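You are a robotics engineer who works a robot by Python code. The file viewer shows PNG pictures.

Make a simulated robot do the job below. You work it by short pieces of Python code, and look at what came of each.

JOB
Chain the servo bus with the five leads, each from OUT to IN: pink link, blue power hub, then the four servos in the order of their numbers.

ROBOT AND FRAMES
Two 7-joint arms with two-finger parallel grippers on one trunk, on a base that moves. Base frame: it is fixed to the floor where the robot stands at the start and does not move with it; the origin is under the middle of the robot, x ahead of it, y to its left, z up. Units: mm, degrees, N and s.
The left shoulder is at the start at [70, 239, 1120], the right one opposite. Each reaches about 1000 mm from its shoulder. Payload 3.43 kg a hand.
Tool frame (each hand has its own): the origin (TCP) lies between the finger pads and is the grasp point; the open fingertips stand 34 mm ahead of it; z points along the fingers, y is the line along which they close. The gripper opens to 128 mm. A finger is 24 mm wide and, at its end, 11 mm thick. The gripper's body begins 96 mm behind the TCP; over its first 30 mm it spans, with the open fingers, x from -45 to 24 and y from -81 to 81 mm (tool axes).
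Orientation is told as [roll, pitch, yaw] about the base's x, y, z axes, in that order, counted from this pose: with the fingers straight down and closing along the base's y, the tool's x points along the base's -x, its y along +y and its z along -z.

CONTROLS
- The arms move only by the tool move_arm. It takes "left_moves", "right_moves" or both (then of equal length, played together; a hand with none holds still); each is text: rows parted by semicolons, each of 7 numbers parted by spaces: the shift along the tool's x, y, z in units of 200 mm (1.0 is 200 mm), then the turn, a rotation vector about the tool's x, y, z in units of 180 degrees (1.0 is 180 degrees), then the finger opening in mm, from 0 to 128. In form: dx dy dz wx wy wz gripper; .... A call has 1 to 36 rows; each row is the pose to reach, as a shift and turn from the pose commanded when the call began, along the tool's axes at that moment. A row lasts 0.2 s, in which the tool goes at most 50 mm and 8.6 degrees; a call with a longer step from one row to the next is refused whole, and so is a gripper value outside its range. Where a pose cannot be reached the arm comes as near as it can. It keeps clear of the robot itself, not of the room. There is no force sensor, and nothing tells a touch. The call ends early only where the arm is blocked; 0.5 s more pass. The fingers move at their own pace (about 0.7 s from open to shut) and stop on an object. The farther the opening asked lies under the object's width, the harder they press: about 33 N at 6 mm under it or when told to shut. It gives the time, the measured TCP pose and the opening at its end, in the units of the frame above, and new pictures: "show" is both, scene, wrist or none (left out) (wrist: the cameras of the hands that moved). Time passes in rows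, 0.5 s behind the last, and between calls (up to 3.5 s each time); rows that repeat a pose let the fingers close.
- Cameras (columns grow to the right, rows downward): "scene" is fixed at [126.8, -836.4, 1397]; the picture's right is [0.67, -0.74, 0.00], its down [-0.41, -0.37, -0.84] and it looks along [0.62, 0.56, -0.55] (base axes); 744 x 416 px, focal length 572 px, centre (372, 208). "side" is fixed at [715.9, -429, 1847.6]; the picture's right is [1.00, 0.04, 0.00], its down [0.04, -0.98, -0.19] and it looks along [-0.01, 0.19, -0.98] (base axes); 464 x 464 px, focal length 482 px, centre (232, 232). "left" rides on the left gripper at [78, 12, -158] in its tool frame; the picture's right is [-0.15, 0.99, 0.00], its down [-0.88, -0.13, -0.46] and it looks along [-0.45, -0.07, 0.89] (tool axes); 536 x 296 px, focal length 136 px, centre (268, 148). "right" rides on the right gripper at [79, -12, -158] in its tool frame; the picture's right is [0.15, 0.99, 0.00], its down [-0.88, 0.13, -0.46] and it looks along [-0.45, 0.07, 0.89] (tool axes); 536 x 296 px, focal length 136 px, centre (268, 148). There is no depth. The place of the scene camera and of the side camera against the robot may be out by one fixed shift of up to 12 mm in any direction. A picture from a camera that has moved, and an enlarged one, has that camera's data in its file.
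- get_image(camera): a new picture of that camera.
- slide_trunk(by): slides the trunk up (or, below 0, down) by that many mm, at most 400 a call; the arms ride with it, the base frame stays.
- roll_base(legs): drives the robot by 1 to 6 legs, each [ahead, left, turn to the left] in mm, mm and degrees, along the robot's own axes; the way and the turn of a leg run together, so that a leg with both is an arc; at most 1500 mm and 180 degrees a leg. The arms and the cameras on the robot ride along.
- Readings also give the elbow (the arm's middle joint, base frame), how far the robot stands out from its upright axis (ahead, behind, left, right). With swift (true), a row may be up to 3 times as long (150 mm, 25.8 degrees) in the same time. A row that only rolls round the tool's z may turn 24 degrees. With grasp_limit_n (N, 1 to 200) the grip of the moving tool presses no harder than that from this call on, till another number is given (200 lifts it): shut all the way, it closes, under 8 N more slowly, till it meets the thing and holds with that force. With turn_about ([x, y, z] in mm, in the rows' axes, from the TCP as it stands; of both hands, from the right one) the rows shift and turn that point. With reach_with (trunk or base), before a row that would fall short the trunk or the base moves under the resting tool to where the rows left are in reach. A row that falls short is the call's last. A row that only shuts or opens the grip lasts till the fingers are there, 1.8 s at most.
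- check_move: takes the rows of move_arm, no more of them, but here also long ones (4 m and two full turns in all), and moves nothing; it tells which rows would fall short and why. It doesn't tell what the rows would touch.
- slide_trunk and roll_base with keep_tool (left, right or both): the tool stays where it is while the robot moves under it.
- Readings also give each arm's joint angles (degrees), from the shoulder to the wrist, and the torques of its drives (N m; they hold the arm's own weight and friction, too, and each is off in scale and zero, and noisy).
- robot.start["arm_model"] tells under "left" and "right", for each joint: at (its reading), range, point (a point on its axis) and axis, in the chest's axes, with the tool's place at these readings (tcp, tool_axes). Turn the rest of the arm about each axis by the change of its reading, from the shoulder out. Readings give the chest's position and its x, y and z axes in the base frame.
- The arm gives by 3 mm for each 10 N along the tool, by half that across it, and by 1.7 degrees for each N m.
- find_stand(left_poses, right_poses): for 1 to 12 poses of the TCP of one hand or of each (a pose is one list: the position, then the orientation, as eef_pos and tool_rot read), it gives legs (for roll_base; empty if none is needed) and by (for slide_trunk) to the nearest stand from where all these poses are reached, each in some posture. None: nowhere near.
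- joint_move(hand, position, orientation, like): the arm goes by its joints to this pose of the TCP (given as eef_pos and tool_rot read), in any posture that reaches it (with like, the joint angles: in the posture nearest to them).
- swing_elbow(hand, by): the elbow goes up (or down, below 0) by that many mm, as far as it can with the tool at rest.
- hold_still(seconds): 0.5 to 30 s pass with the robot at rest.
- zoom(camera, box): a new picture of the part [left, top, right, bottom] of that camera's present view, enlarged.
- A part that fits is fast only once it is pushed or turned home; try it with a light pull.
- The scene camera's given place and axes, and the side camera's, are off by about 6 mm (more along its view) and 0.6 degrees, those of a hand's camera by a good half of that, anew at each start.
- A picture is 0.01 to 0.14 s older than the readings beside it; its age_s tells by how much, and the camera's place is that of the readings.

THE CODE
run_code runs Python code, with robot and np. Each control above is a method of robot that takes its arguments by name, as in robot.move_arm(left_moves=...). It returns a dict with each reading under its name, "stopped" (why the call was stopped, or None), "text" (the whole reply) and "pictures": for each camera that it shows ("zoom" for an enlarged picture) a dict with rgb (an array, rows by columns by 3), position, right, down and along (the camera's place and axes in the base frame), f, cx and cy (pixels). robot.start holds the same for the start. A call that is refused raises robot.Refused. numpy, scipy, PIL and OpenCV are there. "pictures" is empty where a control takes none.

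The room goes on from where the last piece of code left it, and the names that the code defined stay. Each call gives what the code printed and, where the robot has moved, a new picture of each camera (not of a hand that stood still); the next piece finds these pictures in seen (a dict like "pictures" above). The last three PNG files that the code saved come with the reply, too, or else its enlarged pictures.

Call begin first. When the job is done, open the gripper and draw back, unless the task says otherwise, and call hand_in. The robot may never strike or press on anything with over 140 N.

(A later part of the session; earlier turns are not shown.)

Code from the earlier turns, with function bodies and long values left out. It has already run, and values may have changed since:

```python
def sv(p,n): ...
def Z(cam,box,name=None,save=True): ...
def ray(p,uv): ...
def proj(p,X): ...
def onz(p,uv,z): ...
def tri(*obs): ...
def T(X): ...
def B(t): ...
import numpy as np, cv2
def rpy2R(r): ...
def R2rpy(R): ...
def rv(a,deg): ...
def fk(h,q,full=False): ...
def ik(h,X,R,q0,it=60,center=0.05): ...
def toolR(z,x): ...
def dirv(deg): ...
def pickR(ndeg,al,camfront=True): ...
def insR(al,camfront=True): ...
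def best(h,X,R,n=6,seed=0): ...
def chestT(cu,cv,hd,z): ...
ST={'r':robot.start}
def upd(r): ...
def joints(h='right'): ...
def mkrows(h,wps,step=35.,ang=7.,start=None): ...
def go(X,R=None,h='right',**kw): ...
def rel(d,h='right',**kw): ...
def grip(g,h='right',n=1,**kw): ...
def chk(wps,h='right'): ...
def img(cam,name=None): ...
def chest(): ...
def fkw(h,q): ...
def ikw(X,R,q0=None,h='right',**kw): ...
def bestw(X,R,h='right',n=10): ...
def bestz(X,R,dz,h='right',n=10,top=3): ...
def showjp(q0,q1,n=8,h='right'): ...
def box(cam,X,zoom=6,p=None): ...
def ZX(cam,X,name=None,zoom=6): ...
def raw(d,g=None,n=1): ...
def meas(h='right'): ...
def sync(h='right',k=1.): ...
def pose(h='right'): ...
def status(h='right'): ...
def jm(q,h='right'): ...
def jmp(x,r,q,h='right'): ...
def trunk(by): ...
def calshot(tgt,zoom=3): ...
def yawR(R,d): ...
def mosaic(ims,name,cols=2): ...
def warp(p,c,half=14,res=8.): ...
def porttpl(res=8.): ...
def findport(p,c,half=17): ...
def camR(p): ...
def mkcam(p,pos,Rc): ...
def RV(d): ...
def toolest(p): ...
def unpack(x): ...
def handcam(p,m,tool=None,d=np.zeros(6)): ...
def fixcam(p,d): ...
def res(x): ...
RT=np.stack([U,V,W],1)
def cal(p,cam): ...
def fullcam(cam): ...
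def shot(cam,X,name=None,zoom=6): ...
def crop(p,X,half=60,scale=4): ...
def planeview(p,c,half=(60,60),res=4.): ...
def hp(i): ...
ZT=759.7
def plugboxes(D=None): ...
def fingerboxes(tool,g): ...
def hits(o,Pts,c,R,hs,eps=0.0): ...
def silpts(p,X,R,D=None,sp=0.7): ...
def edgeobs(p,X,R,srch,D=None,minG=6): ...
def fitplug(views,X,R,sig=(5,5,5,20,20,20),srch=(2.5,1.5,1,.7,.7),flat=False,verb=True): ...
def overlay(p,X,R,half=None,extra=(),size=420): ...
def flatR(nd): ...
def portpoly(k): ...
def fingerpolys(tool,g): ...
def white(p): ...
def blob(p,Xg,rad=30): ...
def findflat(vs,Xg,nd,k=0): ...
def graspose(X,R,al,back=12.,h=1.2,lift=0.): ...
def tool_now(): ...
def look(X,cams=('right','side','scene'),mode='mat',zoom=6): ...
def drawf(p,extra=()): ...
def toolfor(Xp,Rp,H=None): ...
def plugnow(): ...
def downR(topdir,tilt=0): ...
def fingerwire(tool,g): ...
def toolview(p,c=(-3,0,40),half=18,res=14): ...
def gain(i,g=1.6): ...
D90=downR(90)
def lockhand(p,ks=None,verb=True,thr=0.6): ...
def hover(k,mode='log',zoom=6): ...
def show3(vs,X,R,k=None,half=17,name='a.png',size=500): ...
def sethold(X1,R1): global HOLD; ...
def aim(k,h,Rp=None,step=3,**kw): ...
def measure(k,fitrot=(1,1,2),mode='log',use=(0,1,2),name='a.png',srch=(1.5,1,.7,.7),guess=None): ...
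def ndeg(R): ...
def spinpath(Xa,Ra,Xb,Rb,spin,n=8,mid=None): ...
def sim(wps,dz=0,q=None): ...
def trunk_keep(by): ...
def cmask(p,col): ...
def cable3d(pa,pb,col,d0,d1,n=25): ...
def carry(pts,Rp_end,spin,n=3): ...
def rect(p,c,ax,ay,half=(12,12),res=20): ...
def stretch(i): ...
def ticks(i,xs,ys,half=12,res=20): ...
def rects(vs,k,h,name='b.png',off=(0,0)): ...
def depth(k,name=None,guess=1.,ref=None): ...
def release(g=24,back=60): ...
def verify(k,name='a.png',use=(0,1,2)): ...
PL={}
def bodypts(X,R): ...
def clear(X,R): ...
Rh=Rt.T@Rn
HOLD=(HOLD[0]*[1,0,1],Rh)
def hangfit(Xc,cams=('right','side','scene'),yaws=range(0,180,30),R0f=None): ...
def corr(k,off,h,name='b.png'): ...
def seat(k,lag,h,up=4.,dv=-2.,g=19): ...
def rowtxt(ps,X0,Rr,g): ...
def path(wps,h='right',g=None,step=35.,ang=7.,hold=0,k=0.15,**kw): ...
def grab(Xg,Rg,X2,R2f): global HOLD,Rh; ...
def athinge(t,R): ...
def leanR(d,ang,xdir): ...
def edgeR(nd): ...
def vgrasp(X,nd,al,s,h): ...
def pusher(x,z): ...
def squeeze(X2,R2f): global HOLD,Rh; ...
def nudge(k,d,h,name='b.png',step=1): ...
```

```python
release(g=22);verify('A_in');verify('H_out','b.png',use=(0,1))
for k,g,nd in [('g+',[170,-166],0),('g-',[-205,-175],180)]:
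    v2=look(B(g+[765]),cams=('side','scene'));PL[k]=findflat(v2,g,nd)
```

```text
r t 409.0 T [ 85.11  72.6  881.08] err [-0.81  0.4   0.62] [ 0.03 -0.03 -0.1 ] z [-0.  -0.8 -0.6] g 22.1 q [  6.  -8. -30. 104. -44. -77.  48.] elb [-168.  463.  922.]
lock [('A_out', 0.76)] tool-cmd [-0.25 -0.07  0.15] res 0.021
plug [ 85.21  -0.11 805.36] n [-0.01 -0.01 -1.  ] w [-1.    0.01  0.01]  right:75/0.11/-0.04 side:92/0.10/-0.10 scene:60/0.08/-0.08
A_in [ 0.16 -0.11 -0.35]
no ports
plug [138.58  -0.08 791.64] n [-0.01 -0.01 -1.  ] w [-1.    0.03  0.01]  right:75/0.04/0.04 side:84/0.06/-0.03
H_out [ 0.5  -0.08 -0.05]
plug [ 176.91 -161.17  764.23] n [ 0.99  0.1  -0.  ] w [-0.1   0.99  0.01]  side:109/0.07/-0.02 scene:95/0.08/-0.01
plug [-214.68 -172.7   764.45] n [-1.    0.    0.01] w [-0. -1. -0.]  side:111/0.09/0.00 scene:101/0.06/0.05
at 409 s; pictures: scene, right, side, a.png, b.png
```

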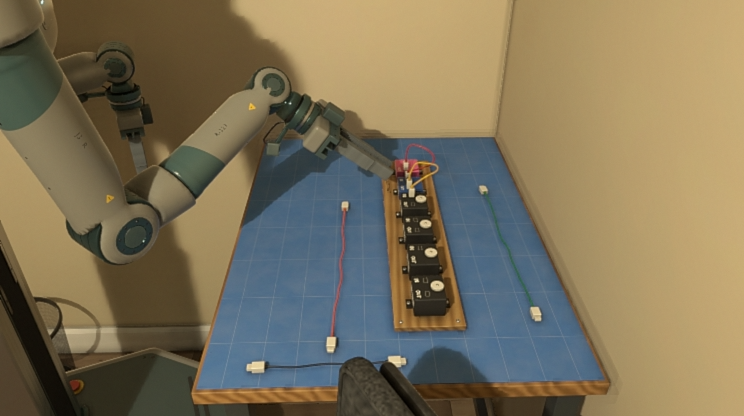

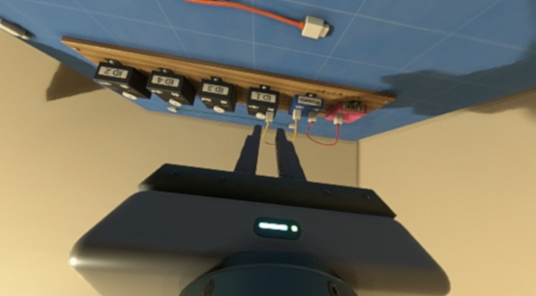

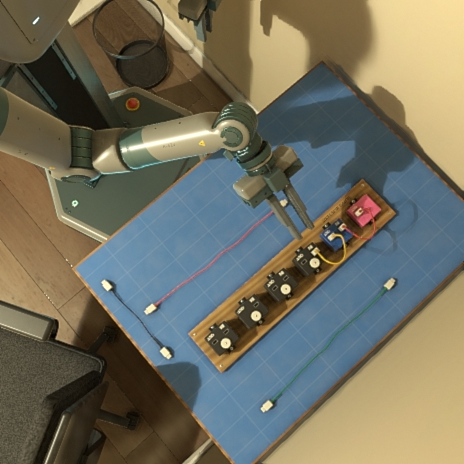

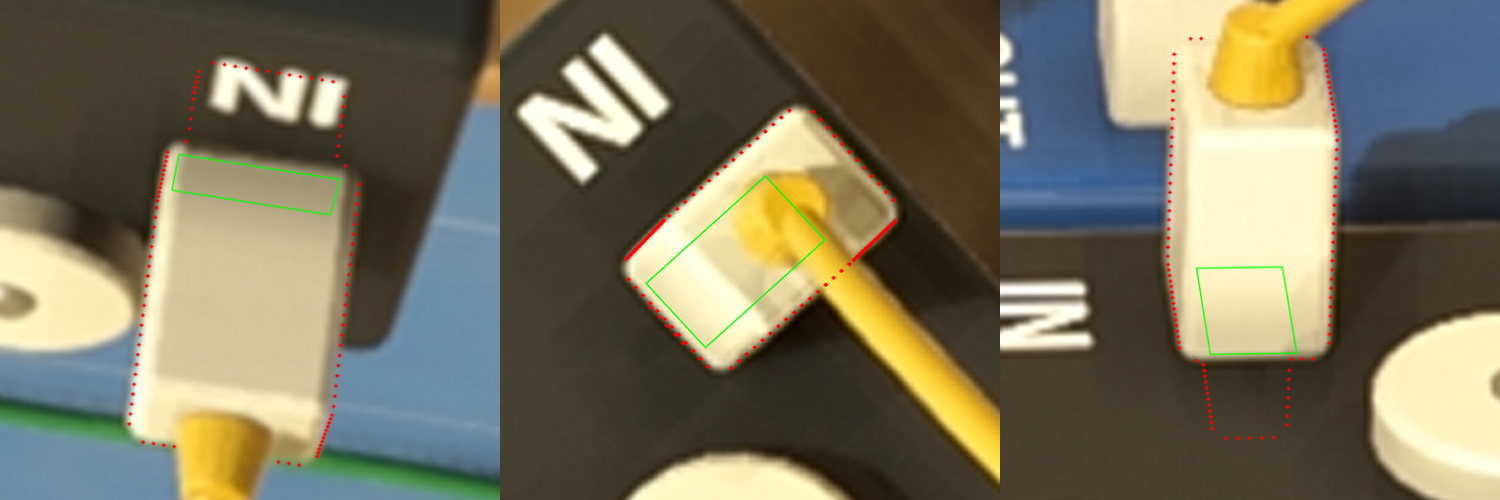

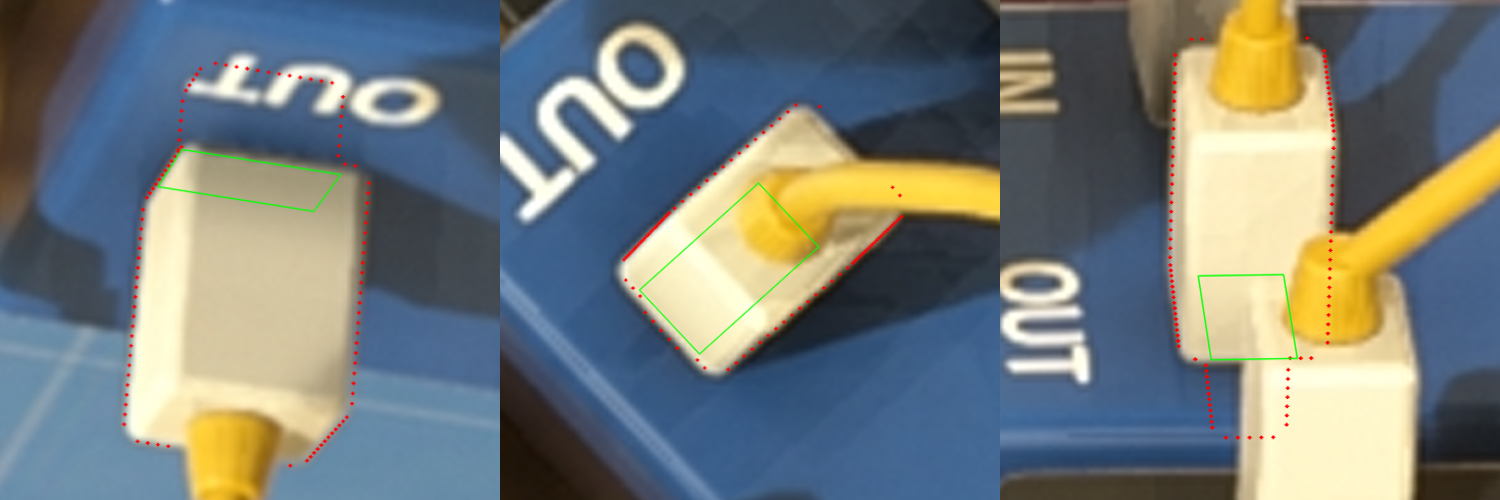

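```python
Xy,Ry=PL['g+'];Xy=Xy.copy();Xy[2]=ZT+5;Ry=flatR(ndeg(Ry))
cen=Xy-Ry[:,0]*6;Rn=flatR(-11);Xn=cen+Rn[:,0]*6
Xg,Rg=graspose(Xn,Rn,57,back=12.2,h=1.0);print(T(Xg),clear(Xg,Rg),ST['r']['chest position'])
X,R=pose()
w=spinpath(B([90,30,930]),R,Xg+RT@[-10,30,110],Rg,0);sim(w[1::2]+[(Xg,Rg)],-130)
print('second plug');
for hd,pos in [(-165,[-215,-172]),(-150,[-190,-140]),(180,[-215,-120])]:
    a,b=graspose(B(pos+[764.7]),flatR(hd),55);print(hd,clear(a,b));bestz(a,b,-100,top=3)
```

```text
[ 143.28 -156.39  789.28] vmin -228 umax 93 zmin 801 zmin_over_row 859.0 [321.1, 114.6, 1338.4]
[101.  -9. 922.] [ 24. -15. -11. 113. -20. -91.  51.] e0 mg8 elb [-81. 369. 845.] wr [  42.  158. 1078.]
[112. -48. 915.] [ 29. -18.   5. 107.  -2. -90.  69.] e0 mg5 elb [-58. 346. 867.] wr [  -2.   84. 1073.]
[122. -87. 907.] [ 37. -19.  20.  94.  12. -92.  88.] e0 mg4 elb [-43. 302. 902.] wr [ -38.    1. 1056.]
[ 133. -126.  899.] [ 48. -16.  35.  73.  20. -95. 107.] e0 mg7 elb [-46. 240. 951.] wr [ -61.  -89. 1028.]
[ 143. -156.  789.] [ 48. -10.  35.  50.  25. -78.  98.] e0 mg13 elb [-86. 216. 947.] wr [ -51. -119.  918.]
second plug
-165 vmin -230 umax 70 zmin 806 zmin_over_row 865.0
   mg 20 [  71.   15. -111.   38. -126.   95.  132.] elb [-187.  111. 1091.]
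   mg 20 [ 48.  -1.  -2.  38. -53. -95. -82.] elb [-129.  193.  978.]
   mg 13 [  51.    9.  -36.   38.  -19. -102.  -72.] elb [-175.  165.  995.]
-150 vmin -166 umax 76 zmin 806 zmin_over_row 826.0
   mg 20 [ 33.  -1.  -7.  67. -52. -95. -99.] elb [-154.  270.  898.]
   mg 16 [  72.   24. -110.   67. -135.   99.  139.] elb [-252.  100. 1104.]
   mg 8 [ 34. -15.  19.  67. 105.  79.  73.] elb [-70. 303. 914.]
180 vmin -206 umax 79 zmin 806 zmin_over_row 826.0
   mg 16 [ 52.  -6.  19.  33. -71. -99. -74.] elb [-95. 192. 999.]
   mg 13 [  70.   12. -110.   33. -118.  102.  140.] elb [-169.  117. 1085.]
   mg 4 [  53.    7.  -33.   33.  -17. -111.  -62.] elb [-156.  163. 1006.]
at 409 s; pictures: none, as the robot has not moved
```

```python
X,R=pose();go(B([80,0,930]),insR(48),g=32)
upd(robot.swing_elbow(hand='right',by=90));sync('right',0.3);status()
trunk_keep(-130);status()
X,R=pose();w=spinpath(X,R,Xg+RT@[-10,30,110],Rg,0);sim(w[1::2]+[(Xg,Rg)]);chk(w+[(Xg,Rg)])
```

```text
r t 412.0 T [ 80.42   0.21 929.76] err [ 0.58  0.2  -0.66] [-0.08  0.04  0.12] z [ 0.   -0.67 -0.74] g 31.7 q [  42.   18.  -61.  102.    3. -100.   78.] elb [-246.  196. 1040.]
r t 414.5 T [ 80.82   0.28 929.63] err [ 0.4   0.07 -0.13] [ 0.06 -0.02 -0.16] z [-0.   -0.67 -0.74] g 31.7 q [  51.   16.  -56.  110.   11. -114.   74.] elb [-221.  159.  962.]
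[ 94. -31. 922.] [  43.   15.  -40.  108.   14. -100.   90.] e0 mg15 elb [-237.  190.  921.] wr [  36.  108. 1103.]
[107. -63. 914.] [ 38.  11. -24. 102.  23. -88. 104.] e0 mg27 elb [-224.  218.  895.] wr [  -5.   49. 1089.]
[120. -95. 907.] [ 37.   6. -10.  91.  35. -82. 116.] e0 mg29 elb [-194.  228.  891.] wr [ -38.  -17. 1064.]
[ 133. -126.  899.] [ 42.   2.   2.  74.  48. -82. 128.] e0 mg25 elb [-165.  212.  913.] wr [ -61.  -89. 1028.]
[ 143. -156.  789.] [ 44.   2.   2.  50.  52. -68. 111.] e0 mg25 elb [-160.  201.  926.] wr [ -51. -119.  918.]
every row is in reach
at 415 s; pictures: scene, right, left, side
```

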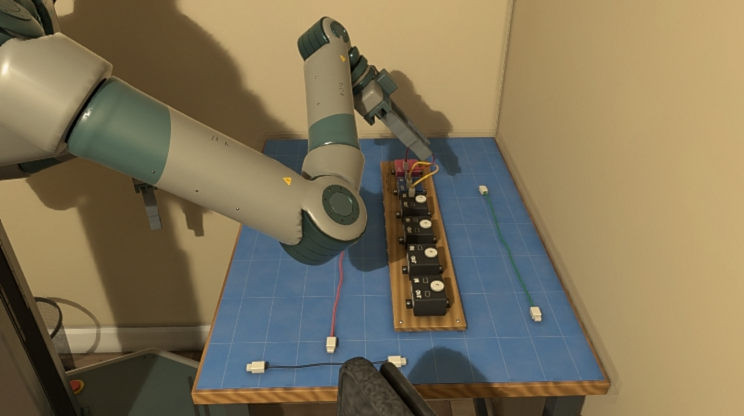

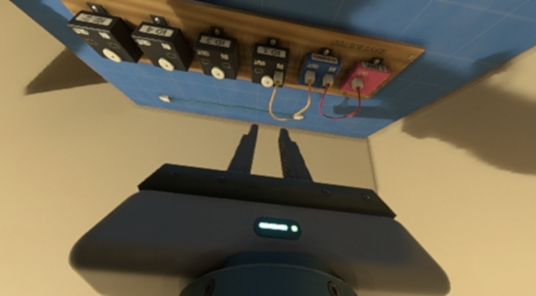

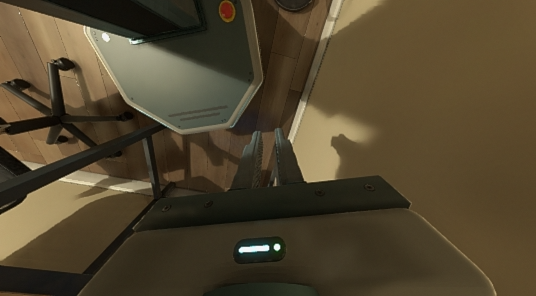

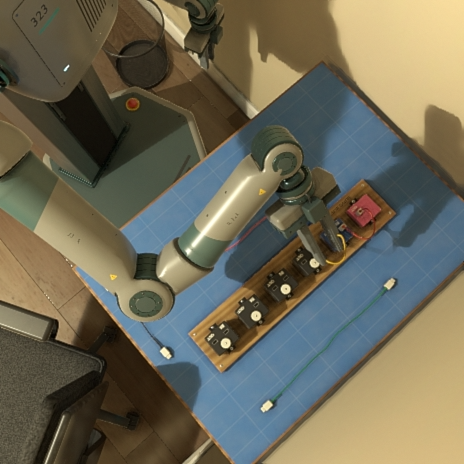

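```python
path(w);go(Xg+RT@[0,4,30],Rg,step=15);status()
Xg2=Xg+Rn[:,1]*2
go(Xg2+[0,0,5],Rg,step=6);status()
vs=look(Xy,cams=('right',));X3,R3=fitplug(vs,Xy,Ry,flat=True,srch=(3,2,1.5,1,.7,.7))
ims=[drawf(vs[0])]
go(Xg2,Rg,step=2.5);status()
for g in (26,21,16.5,13):
    grip(g,n=2)
    if g<20: ims.append(drawf(look(Xy,cams=('right',))[0]))
ims.append(look(Xy,cams=('side',))[0]['rgb'][84:380])
mosaic(ims,'a.png');status()
```

```text
r t 421.5 T [ 143.32 -152.58  819.39] err [ 0.28 -1.08  0.61] [ 0.1  -0.19  0.11] z [ 0.82 -0.16 -0.54] g 31.7 q [ 43.  -0.   8.  58.  46. -74. 114.] elb [-146.  210.  918.]
r t 423.1 T [ 143.73 -154.68  794.09] err [ 0.43 -1.44 -1.09] [ 0.06 -0.18  0.03] z [ 0.82 -0.16 -0.54] g 31.7 q [ 43.  -0.   8.  53.  46. -72. 110.] elb [-146.  210.  918.]
plug [ 177.6  -161.12  764.78] n [ 0.99  0.12 -0.  ] w [-0.12  0.99  0.01]  right:105/0.11/-0.11
r t 424.6 T [ 143.81 -154.55  789.24] err [ 0.89 -0.71 -0.24] [ 0.06 -0.18  0.03] z [ 0.82 -0.16 -0.54] g 31.7 q [ 43.  -0.   8.  52.  47. -71. 110.] elb [-146.  210.  918.]
r t 427.5 T [ 143.81 -154.55  789.24] err [-0.41  0.25  0.26] [-0.24 -0.02  0.03] z [ 0.82 -0.16 -0.54] g 13.2 q [ 43.  -0.   8.  53.  46. -71. 110.] elb [-148.  212.  921.]
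at 428 s; pictures: scene, right, side, a.png
```

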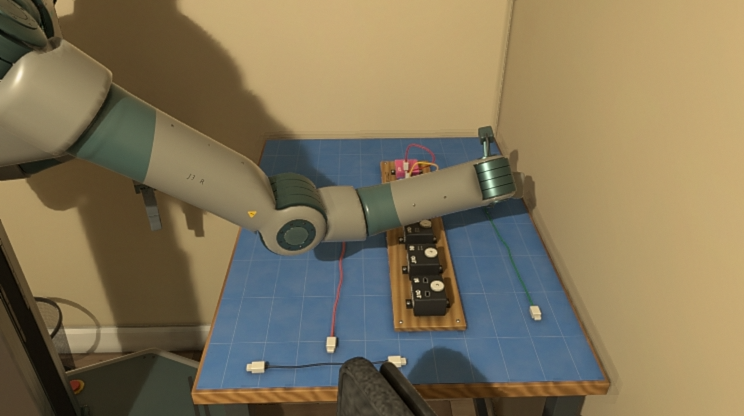

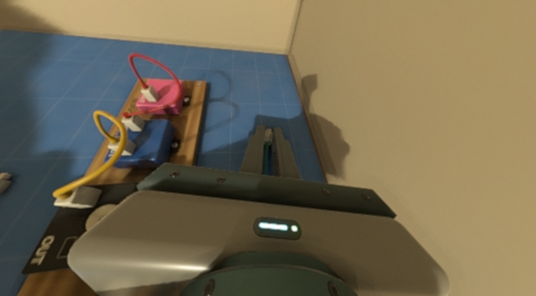

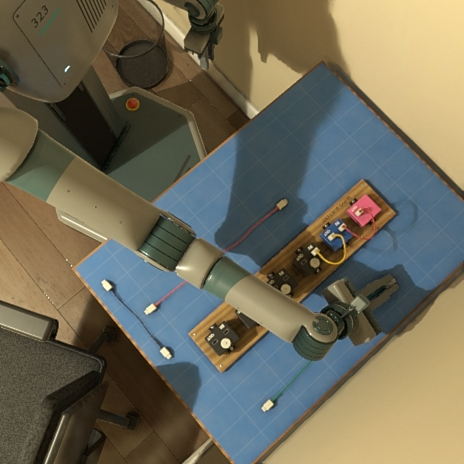

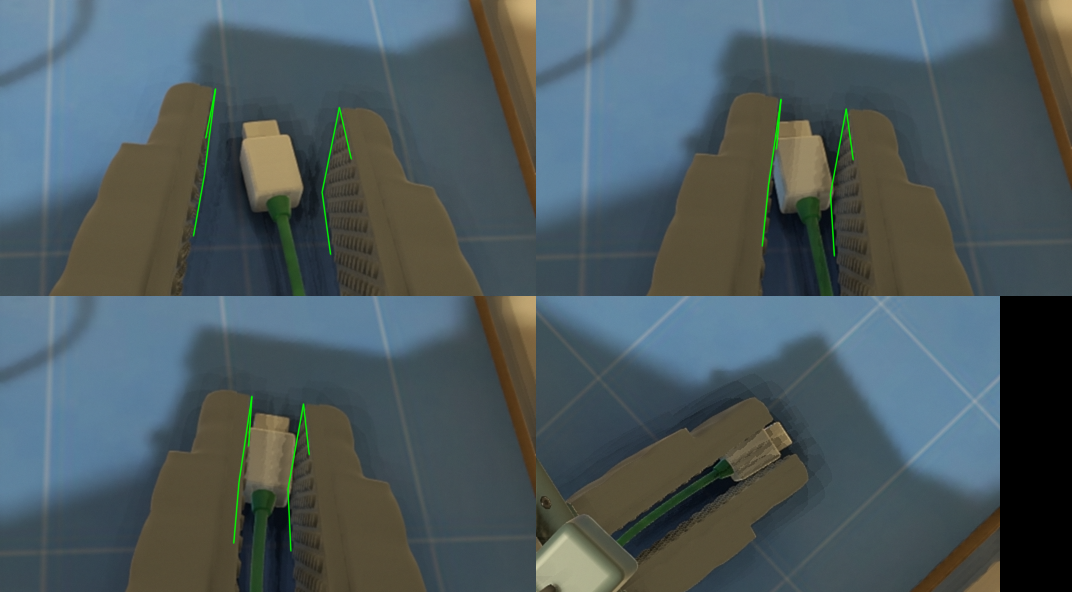

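```python
import inspect
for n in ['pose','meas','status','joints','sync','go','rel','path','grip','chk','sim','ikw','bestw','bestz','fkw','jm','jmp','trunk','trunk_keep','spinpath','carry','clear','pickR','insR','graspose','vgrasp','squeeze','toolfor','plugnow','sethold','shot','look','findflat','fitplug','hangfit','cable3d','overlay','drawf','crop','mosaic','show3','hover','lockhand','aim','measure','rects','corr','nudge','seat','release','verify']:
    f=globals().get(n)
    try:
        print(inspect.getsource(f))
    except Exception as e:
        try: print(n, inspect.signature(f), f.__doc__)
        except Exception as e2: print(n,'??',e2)
status()
```

```text
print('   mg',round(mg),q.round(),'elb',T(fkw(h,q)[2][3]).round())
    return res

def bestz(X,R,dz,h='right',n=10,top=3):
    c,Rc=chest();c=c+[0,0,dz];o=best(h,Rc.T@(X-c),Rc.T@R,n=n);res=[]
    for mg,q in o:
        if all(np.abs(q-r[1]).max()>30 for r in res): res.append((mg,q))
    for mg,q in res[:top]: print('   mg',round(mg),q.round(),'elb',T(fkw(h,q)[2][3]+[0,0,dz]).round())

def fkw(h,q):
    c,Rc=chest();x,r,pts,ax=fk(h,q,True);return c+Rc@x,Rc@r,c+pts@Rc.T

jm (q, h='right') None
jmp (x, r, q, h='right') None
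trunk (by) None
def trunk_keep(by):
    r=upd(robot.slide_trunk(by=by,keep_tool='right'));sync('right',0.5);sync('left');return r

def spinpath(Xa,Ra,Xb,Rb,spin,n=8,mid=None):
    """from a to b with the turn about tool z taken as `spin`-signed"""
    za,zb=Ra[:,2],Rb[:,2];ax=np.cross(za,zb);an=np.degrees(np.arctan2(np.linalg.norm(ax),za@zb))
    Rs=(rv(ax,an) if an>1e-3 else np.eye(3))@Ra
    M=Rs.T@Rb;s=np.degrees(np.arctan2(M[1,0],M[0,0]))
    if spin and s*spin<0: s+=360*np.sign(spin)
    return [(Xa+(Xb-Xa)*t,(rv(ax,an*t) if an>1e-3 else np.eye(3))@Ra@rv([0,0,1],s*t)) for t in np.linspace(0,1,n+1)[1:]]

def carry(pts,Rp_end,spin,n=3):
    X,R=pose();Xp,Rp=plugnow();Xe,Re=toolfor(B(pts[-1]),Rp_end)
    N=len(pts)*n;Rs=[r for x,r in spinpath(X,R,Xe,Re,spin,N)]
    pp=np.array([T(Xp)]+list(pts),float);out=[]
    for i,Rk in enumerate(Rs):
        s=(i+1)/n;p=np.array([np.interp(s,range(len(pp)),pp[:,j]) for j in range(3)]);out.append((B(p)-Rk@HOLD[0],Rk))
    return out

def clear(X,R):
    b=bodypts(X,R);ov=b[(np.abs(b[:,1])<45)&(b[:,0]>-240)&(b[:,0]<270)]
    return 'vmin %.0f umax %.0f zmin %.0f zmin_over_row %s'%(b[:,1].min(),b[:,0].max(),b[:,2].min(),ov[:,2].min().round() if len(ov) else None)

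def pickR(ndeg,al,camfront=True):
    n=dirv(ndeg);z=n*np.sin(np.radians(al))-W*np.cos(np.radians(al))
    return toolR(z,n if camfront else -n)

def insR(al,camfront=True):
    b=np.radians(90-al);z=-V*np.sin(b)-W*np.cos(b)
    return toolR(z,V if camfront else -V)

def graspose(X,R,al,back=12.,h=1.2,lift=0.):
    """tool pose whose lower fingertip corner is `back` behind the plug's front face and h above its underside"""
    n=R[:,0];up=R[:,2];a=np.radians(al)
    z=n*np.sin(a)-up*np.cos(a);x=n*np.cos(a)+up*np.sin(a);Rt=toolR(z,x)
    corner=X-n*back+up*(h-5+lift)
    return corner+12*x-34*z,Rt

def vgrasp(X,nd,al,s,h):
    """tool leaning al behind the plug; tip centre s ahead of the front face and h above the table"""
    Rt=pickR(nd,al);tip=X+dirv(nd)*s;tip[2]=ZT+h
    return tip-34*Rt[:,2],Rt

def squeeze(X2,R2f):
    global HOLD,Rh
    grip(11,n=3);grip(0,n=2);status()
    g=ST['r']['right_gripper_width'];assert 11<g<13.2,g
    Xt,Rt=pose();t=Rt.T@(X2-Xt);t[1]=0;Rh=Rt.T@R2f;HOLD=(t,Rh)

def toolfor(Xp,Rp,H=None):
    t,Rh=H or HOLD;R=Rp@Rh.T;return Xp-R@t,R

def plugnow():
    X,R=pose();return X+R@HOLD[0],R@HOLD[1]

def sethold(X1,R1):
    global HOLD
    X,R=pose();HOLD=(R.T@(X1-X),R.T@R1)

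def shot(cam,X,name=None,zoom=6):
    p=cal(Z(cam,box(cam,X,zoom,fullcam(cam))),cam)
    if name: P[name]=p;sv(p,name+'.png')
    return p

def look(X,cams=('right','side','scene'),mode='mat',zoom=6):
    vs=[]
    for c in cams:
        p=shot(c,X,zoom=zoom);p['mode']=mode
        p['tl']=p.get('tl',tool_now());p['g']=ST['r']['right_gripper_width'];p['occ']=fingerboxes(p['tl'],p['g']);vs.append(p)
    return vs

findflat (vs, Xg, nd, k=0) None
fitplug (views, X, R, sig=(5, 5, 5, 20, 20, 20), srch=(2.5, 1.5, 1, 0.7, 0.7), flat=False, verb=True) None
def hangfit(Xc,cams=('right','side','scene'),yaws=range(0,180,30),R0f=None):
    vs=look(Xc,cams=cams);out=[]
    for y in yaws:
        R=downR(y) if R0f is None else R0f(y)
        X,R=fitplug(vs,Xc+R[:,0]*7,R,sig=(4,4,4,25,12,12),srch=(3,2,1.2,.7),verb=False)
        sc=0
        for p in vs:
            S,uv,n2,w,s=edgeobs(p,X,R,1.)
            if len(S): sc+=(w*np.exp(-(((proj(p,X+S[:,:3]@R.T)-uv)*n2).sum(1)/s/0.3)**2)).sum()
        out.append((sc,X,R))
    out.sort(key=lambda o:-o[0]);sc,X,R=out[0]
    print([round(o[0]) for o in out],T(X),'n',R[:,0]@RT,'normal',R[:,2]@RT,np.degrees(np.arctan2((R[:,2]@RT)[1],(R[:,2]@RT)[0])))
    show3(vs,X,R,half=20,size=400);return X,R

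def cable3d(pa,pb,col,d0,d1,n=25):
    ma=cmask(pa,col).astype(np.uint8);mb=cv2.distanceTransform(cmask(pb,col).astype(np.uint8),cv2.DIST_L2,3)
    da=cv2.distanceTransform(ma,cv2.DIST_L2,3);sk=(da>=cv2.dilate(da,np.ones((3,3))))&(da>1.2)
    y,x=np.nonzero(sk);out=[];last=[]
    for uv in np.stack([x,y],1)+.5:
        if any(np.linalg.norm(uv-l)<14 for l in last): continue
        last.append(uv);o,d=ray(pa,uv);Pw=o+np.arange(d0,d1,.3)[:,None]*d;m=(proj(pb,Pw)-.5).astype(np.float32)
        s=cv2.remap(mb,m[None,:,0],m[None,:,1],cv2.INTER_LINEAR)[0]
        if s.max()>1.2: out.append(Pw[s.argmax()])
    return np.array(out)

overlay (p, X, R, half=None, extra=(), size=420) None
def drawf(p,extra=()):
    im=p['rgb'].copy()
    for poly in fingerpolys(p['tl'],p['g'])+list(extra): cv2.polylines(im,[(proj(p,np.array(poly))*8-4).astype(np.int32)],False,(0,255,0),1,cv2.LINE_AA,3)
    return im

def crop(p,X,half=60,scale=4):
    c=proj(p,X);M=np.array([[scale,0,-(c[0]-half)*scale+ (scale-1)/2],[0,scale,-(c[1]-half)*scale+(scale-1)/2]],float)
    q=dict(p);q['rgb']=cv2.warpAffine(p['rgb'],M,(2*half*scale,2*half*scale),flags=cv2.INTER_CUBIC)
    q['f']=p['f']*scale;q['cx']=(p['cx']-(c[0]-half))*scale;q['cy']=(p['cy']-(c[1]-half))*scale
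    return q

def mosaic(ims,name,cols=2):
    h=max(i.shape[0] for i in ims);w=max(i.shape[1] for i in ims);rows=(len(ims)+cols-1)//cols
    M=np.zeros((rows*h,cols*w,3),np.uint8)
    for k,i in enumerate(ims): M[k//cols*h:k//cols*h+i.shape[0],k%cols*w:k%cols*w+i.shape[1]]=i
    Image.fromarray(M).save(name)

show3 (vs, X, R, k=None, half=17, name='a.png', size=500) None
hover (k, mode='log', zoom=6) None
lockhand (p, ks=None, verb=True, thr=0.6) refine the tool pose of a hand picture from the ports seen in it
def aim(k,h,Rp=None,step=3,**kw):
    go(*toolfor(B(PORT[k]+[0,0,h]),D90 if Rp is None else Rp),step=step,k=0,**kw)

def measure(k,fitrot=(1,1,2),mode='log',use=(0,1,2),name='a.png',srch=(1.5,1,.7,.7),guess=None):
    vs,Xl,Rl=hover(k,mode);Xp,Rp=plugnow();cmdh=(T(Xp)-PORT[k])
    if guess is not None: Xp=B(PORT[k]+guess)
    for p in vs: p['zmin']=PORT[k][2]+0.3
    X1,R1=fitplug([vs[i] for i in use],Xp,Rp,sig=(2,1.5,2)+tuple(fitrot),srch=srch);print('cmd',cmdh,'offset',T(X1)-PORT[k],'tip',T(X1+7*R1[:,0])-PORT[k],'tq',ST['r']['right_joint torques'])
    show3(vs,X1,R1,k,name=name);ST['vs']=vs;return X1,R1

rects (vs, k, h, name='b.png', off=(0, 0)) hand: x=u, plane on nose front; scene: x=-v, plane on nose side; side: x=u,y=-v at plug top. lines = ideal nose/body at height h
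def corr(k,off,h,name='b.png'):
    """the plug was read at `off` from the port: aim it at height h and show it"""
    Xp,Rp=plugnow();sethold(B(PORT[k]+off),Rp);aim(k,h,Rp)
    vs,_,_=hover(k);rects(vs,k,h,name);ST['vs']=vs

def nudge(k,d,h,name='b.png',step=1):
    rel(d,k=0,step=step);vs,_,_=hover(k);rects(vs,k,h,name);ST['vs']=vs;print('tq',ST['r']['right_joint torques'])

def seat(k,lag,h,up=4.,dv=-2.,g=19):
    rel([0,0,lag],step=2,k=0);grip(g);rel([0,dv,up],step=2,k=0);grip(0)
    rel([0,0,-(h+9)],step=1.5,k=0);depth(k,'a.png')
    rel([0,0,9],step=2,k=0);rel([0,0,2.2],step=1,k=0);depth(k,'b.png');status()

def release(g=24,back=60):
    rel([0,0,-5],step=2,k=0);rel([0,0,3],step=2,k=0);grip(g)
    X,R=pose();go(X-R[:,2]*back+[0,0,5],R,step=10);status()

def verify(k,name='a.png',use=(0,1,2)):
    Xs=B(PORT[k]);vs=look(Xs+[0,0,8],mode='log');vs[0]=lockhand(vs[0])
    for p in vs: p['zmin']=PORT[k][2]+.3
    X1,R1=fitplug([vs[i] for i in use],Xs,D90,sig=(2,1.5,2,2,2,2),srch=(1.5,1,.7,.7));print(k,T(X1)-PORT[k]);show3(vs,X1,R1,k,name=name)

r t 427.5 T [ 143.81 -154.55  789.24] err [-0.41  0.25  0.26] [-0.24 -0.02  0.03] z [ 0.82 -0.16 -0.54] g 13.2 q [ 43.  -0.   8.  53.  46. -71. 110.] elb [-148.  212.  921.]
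at 428 s; pictures: none, as the robot has not moved
```

```python
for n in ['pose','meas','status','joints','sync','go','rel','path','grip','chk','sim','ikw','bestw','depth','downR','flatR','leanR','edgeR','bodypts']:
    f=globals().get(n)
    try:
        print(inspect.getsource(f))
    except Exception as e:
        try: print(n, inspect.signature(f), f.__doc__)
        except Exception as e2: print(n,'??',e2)
print(D90@np.eye(3), RT.T@D90)
print({k:(T(v[0]).round(1), (RT.T@v[1][:,0]).round(2)) if isinstance(v,tuple) else v for k,v in PL.items()})
```

```text
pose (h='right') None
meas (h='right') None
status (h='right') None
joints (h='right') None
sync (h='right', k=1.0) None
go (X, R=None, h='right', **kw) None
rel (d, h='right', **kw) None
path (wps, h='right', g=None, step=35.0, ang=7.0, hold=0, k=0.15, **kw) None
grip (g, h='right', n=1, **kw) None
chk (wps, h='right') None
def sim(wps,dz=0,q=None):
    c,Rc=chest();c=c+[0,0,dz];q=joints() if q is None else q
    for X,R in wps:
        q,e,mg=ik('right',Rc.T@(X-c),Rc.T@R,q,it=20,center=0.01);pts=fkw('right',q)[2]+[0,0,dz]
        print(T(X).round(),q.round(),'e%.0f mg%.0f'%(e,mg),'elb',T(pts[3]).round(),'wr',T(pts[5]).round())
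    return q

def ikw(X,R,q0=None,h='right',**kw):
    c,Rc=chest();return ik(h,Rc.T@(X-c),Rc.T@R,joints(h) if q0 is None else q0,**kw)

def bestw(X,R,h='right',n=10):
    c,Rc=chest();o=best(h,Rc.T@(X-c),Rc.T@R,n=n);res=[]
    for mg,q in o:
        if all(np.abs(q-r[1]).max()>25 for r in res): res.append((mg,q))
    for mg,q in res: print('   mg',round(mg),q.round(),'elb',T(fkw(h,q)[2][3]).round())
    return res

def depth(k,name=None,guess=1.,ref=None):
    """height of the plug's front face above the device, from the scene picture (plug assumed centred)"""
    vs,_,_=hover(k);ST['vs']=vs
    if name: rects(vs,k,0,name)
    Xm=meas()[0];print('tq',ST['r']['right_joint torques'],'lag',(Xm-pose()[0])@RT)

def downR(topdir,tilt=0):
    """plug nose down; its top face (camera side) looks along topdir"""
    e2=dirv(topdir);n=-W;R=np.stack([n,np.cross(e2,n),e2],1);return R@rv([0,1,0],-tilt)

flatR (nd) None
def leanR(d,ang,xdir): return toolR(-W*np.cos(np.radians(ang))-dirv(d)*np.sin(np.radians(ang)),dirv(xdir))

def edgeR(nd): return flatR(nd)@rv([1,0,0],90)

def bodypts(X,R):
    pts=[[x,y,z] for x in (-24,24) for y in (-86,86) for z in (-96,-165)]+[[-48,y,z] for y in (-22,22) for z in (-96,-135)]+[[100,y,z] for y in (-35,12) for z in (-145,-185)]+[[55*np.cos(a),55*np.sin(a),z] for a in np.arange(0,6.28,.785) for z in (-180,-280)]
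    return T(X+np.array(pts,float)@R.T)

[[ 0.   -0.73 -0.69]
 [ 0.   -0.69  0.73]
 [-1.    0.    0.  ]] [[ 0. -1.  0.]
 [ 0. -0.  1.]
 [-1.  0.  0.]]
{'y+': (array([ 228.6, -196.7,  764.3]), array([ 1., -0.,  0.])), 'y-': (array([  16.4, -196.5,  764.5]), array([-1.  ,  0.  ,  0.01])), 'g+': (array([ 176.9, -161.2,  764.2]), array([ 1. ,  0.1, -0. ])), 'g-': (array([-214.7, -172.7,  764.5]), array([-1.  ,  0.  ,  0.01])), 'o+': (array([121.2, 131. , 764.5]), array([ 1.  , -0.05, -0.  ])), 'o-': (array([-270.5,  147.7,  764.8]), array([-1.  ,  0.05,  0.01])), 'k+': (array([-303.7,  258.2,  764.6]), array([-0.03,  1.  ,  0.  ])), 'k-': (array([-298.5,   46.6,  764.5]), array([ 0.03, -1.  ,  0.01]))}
at 428 s; pictures: none, as the robot has not moved
```

```python
print(T(Xn),RT.T@Rn[:,0])
squeeze(Xn,Rn)
Xp,Rp=plugnow();print(T(Xp),HOLD[0])
vs=look(Xp-Rp[:,0]*3,cams=('right','side','scene'))
X1,R1=fitplug(vs[:2],Xp+Rp[:,0]*1.5,Rp,sig=(3,3,1,3,3,3));print(T(X1),(R1.T@(X1-Xp)).round(2), RT.T@R1)
show3(vs,X1,R1,half=22)
```

```text
[ 176.83 -162.91  764.7 ] [ 0.98 -0.19  0.  ]
r t 429.1 T [ 143.81 -154.55  789.24] err [-0.63  0.74 -0.14] [-0.17  0.06  0.11] z [ 0.82 -0.16 -0.54] g 12.0 q [ 43.  -0.   8.  53.  46. -71. 110.] elb [-147.  209.  916.]
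[ 177.19 -161.03  764.7 ] [-2.08  0.   41.88]
plug [ 177.9  -161.27  764.01] n [ 0.98 -0.2   0.01] w [ 0.2   0.98 -0.  ]  right:24/0.10/0.03 side:29/0.11/-0.02
[ 177.9  -161.27  764.01] [ 0.74 -0.09 -0.7 ] [[ 0.98  0.2  -0.01]
 [-0.2   0.98  0.  ]
 [ 0.01 -0.    1.  ]]
at 429 s; pictures: scene, side, a.png
```

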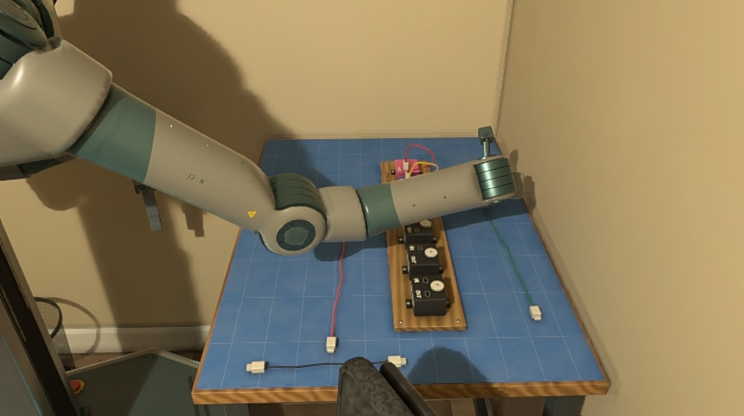

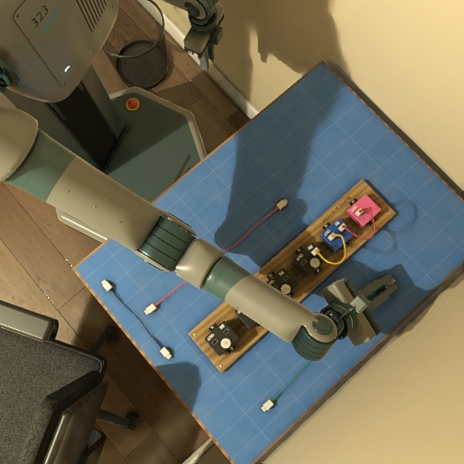

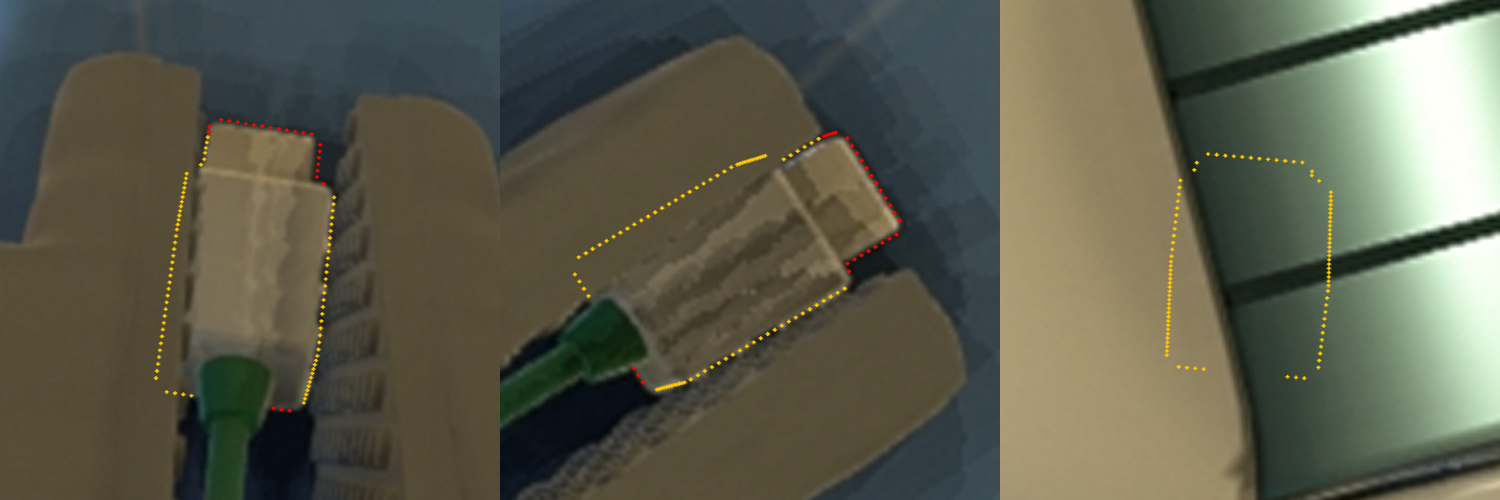

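```python
sethold(X1+[0,0,0.5],R1);HOLD=(HOLD[0]*[1,0,1],Rh);print(HOLD[0])
rel([0,2,15],step=6,k=0);rel([-15,25,45],step=15);status()
print(chest()[0])
pts=[(130,-110,860),(80,-60,890),(53,-10,890),(53,0,860)]
w=carry(pts,D90,0)
for dz in (0,60,120):
    print(dz);sim(w[::2]+[w[-1]],dz)
for X,R in w: print(clear(X,R))
```

```text
[-1.84  0.   42.61]
r t 431.5 T [ 128.92 -127.5   849.41] err [0.63 0.28 0.99] [-0.1   0.05  0.17] z [ 0.82 -0.16 -0.54] g 12.0 q [ 39.  -1.   8.  71.  44. -81. 120.] elb [-152.  232.  897.]
[ 320.9  113.8 1208.7]
0
[ 120. -117.  863.] [ 38.   2.   2.  77.  43. -81. 118.] e0 mg25 elb [-168.  233.  893.] wr [ -63.  -69. 1004.]
[103. -97. 890.] [ 37.   7.  -7.  89.  37. -84. 114.] e0 mg30 elb [-200.  229.  889.] wr [ -54.  -29. 1052.]
[ 75. -60. 913.] [ 36.  13. -17. 102.  33. -91. 109.] e0 mg24 elb [-243.  220.  891.] wr [ -52.   26. 1092.]
[ 55. -24. 924.] [ 39.  19. -28. 111.  30. -98. 104.] e0 mg17 elb [-276.  201.  909.] wr [ -38.   78. 1116.]
[ 44.  12. 925.] [  43.   23.  -40.  117.   27. -106.   97.] e0 mg9 elb [-290.  178.  935.] wr [ -13.  127. 1123.]
[ 50.  21. 905.] [  50.   23.  -54.  114.   26. -110.   88.] e0 mg5 elb [-277.  155.  964.] wr [  31.  146. 1104.]
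[ 53.  25. 895.] [  53.   23.  -61.  112.   26. -112.   83.] e0 mg3 elb [-266.  143.  981.] wr [  53.  153. 1093.]
60
[ 120. -117.  863.] [ 36.   1.   3.  70.  43. -75. 112.] e0 mg24 elb [-170.  246.  941.] wr [ -63.  -69. 1004.]
[103. -97. 890.] [ 33.   6.  -7.  84.  37. -78. 109.] e0 mg29 elb [-201.  250.  931.] wr [ -54.  -29. 1052.]
[ 75. -60. 913.] [ 31.  12. -16.  98.  31. -85. 105.] e0 mg30 elb [-245.  249.  927.] wr [ -52.   26. 1092.]
[ 55. -24. 924.] [ 32.  18. -27. 108.  25. -92.  99.] e0 mg23 elb [-278.  236.  937.] wr [ -38.   78. 1116.]
[ 44.  12. 925.] [  36.   22.  -39.  114.   21. -100.   93.] e0 mg15 elb [-293.  216.  956.] wr [ -13.  127. 1123.]
[ 50.  21. 905.] [  42.   22.  -52.  111.   17. -105.   83.] e0 mg10 elb [-280.  192.  979.] wr [  31.  146. 1104.]
[ 53.  25. 895.] [  45.   21.  -58.  108.   17. -107.   78.] e0 mg8 elb [-268.  180.  992.] wr [  53.  153. 1093.]
120
[ 120. -117.  863.] [ 35.   1.   4.  62.  45. -69. 105.] e0 mg24 elb [-170.  252.  997.] wr [ -63.  -69. 1004.]
[103. -97. 890.] [ 31.   5.  -6.  78.  37. -71. 103.] e0 mg28 elb [-200.  267.  979.] wr [ -54.  -29. 1052.]
[ 75. -60. 913.] [ 27.  11. -15.  93.  29. -78. 100.] e0 mg34 elb [-244.  276.  968.] wr [ -52.   26. 1092.]
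[ 55. -24. 924.] [ 27.  16. -25. 104.  22. -85.  95.] e0 mg30 elb [-278.  269.  972.] wr [ -38.   78. 1116.]
[ 44.  12. 925.] [ 29.  20. -37. 110.  15. -93.  89.] e0 mg22 elb [-294.  254.  984.] wr [ -13.  127. 1123.]
[ 50.  21. 905.] [ 34.  20. -49. 106.  10. -98.  79.] e0 mg17 elb [-280.  230. 1002.] wr [  31.  146. 1104.]
[ 53.  25. 895.] [  37.   19.  -55.  104.    9. -101.   74.] e0 mg14 elb [-269.  219. 1011.] wr [  53.  153. 1093.]
vmin -183 umax 74 zmin 879 zmin_over_row 887.0
vmin -170 umax 77 zmin 895 zmin_over_row 895.0
vmin -154 umax 81 zmin 905 zmin_over_row 905.0
vmin -129 umax 81 zmin 915 zmin_over_row 915.0
vmin -102 umax 79 zmin 928 zmin_over_row 928.0
vmin -74 umax 75 zmin 945 zmin_over_row 945.0
vmin -45 umax 86 zmin 951 zmin_over_row 992.0
vmin -17 umax 97 zmin 954 zmin_over_row 1003.0
vmin 12 umax 105 zmin 961 zmin_over_row 1012.0
vmin 21 umax 119 zmin 960 zmin_over_row 1011.0
vmin 29 umax 131 zmin 960 zmin_over_row 1007.0
vmin 37 umax 139 zmin 962 zmin_over_row 1001.0
at 432 s; pictures: scene, right, side
```

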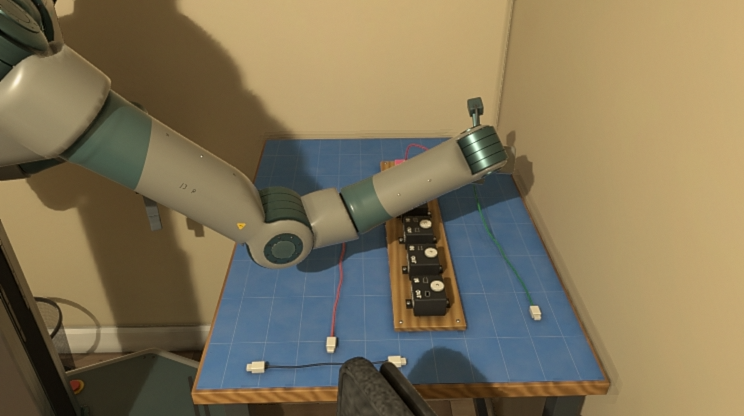

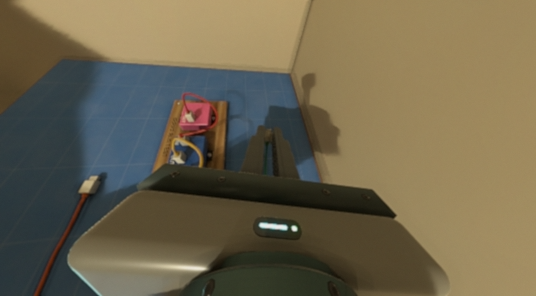

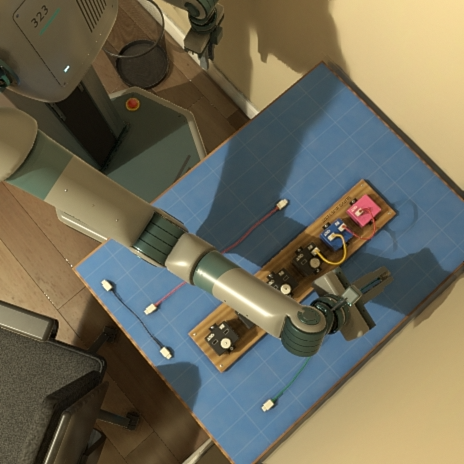

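```python
trunk_keep(130);status()
pts=[(115,-120,865),(70,-75,880),(53,-25,880),(53,0,860)]
w=carry(pts,D90,0)
sim(w[::3]+[w[-1]])
path(w[:6],step=20,ang=5);status()
```

```text
r t 434.1 T [ 129.54 -128.06  849.31] err [ 0.62 -0.56 -0.11] [-0.08  0.03  0.04] z [ 0.82 -0.16 -0.54] g 12.0 q [ 38.  -0.   9.  51.  49. -67. 104.] elb [-155.  234. 1018.]
[ 115. -121.  865.] [ 35.   2.   4.  61.  46. -68. 103.] e0 mg25 elb [-172.  249. 1006.] wr [ -68.  -73. 1006.]
[ 76. -90. 902.] [ 28.   8.  -9.  84.  34. -73.  99.] e0 mg31 elb [-227.  271.  981.] wr [ -67.  -13. 1073.]
[ 49. -39. 914.] [ 26.  16. -23. 100.  22. -82.  92.] e0 mg33 elb [-277.  273.  978.] wr [ -45.   63. 1106.]
[ 47.   7. 909.] [ 30.  19. -41. 106.  11. -93.  82.] e0 mg22 elb [-285.  250.  995.] wr [   9.  127. 1108.]
[ 53.  25. 895.] [  35.   18.  -53.  103.    7. -100.   72.] e0 mg15 elb [-266.  229. 1010.] wr [  53.  153. 1093.]
r t 438.1 T [ 51.35 -56.62 913.95] err [-0.37  0.59  1.15] [ 0.16 -0.17 -0.05] z [ 0.47 -0.4  -0.79] g 12.0 q [ 25.  11. -15.  97.  24. -80.  92.] elb [-254.  286.  971.]
at 438 s; pictures: scene, right, left, side
```

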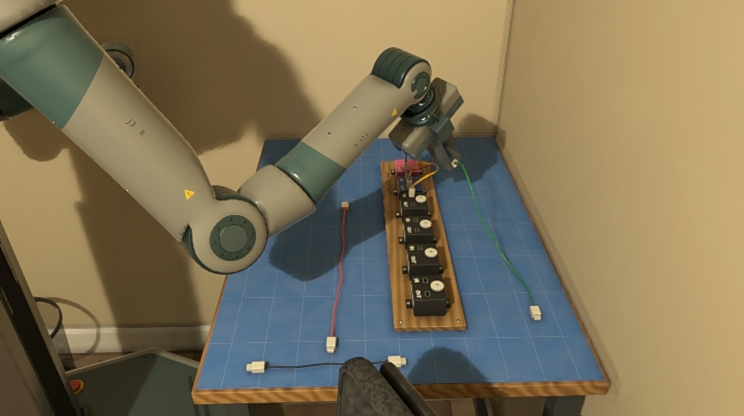

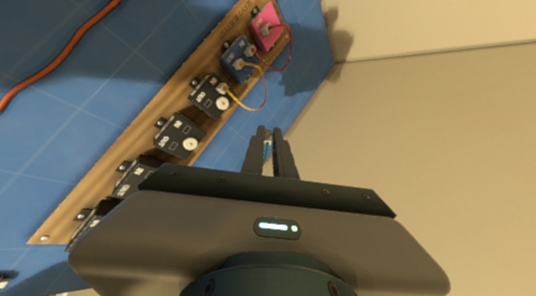

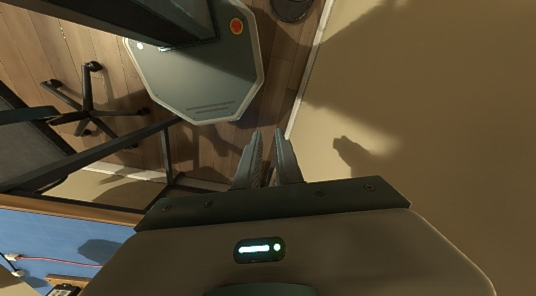

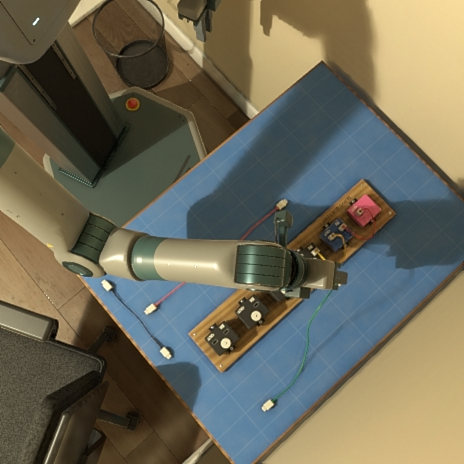

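```python
path(w[6:],step=20,ang=5);status()
k='A_out'
aim(k,22,step=6);status()
X1,R1=measure(k,fitrot=(.5,.5,3),srch=(2.5,1.5,1,.7,.7));rects(ST['vs'],k,22)
```

```text
r t 442.2 T [ 53.15  25.07 894.94] err [0.79 1.88 1.16] [-0.03  0.07 -0.4 ] z [-0.   -0.54 -0.84] g 12.0 q [  32.   16.  -49.  104.    4. -102.   68.] elb [-256.  246.  996.]
r t 443.8 T [ 53.03  24.73 862.45] err [-0.23 -0.29  1.35] [-0.03  0.16 -0.42] z [-0.   -0.54 -0.84] g 12.0 q [ 30.  16. -50. 100.   2. -97.  69.] elb [-260.  256.  990.]
lock [('B_in', 0.84), ('A_out', 0.82)] tool-cmd [0.25 0.54 1.62] res 0.207
plug [ 53.42   0.26 829.8 ] n [ 0.01 -0.   -1.  ] w [-1.    0.   -0.01]  right:15/0.05/0.02 side:47/0.08/-0.08 scene:62/0.07/-0.01
cmd [ 0.  0. 22.] offset [ 0.4   0.26 24.09] tip [ 0.44  0.25 17.09] tq [18.88, -1.55, 4.54, 7.23, -0.6, 0.25, 0.05]
at 444 s; pictures: scene, right, side, a.png, b.png
```

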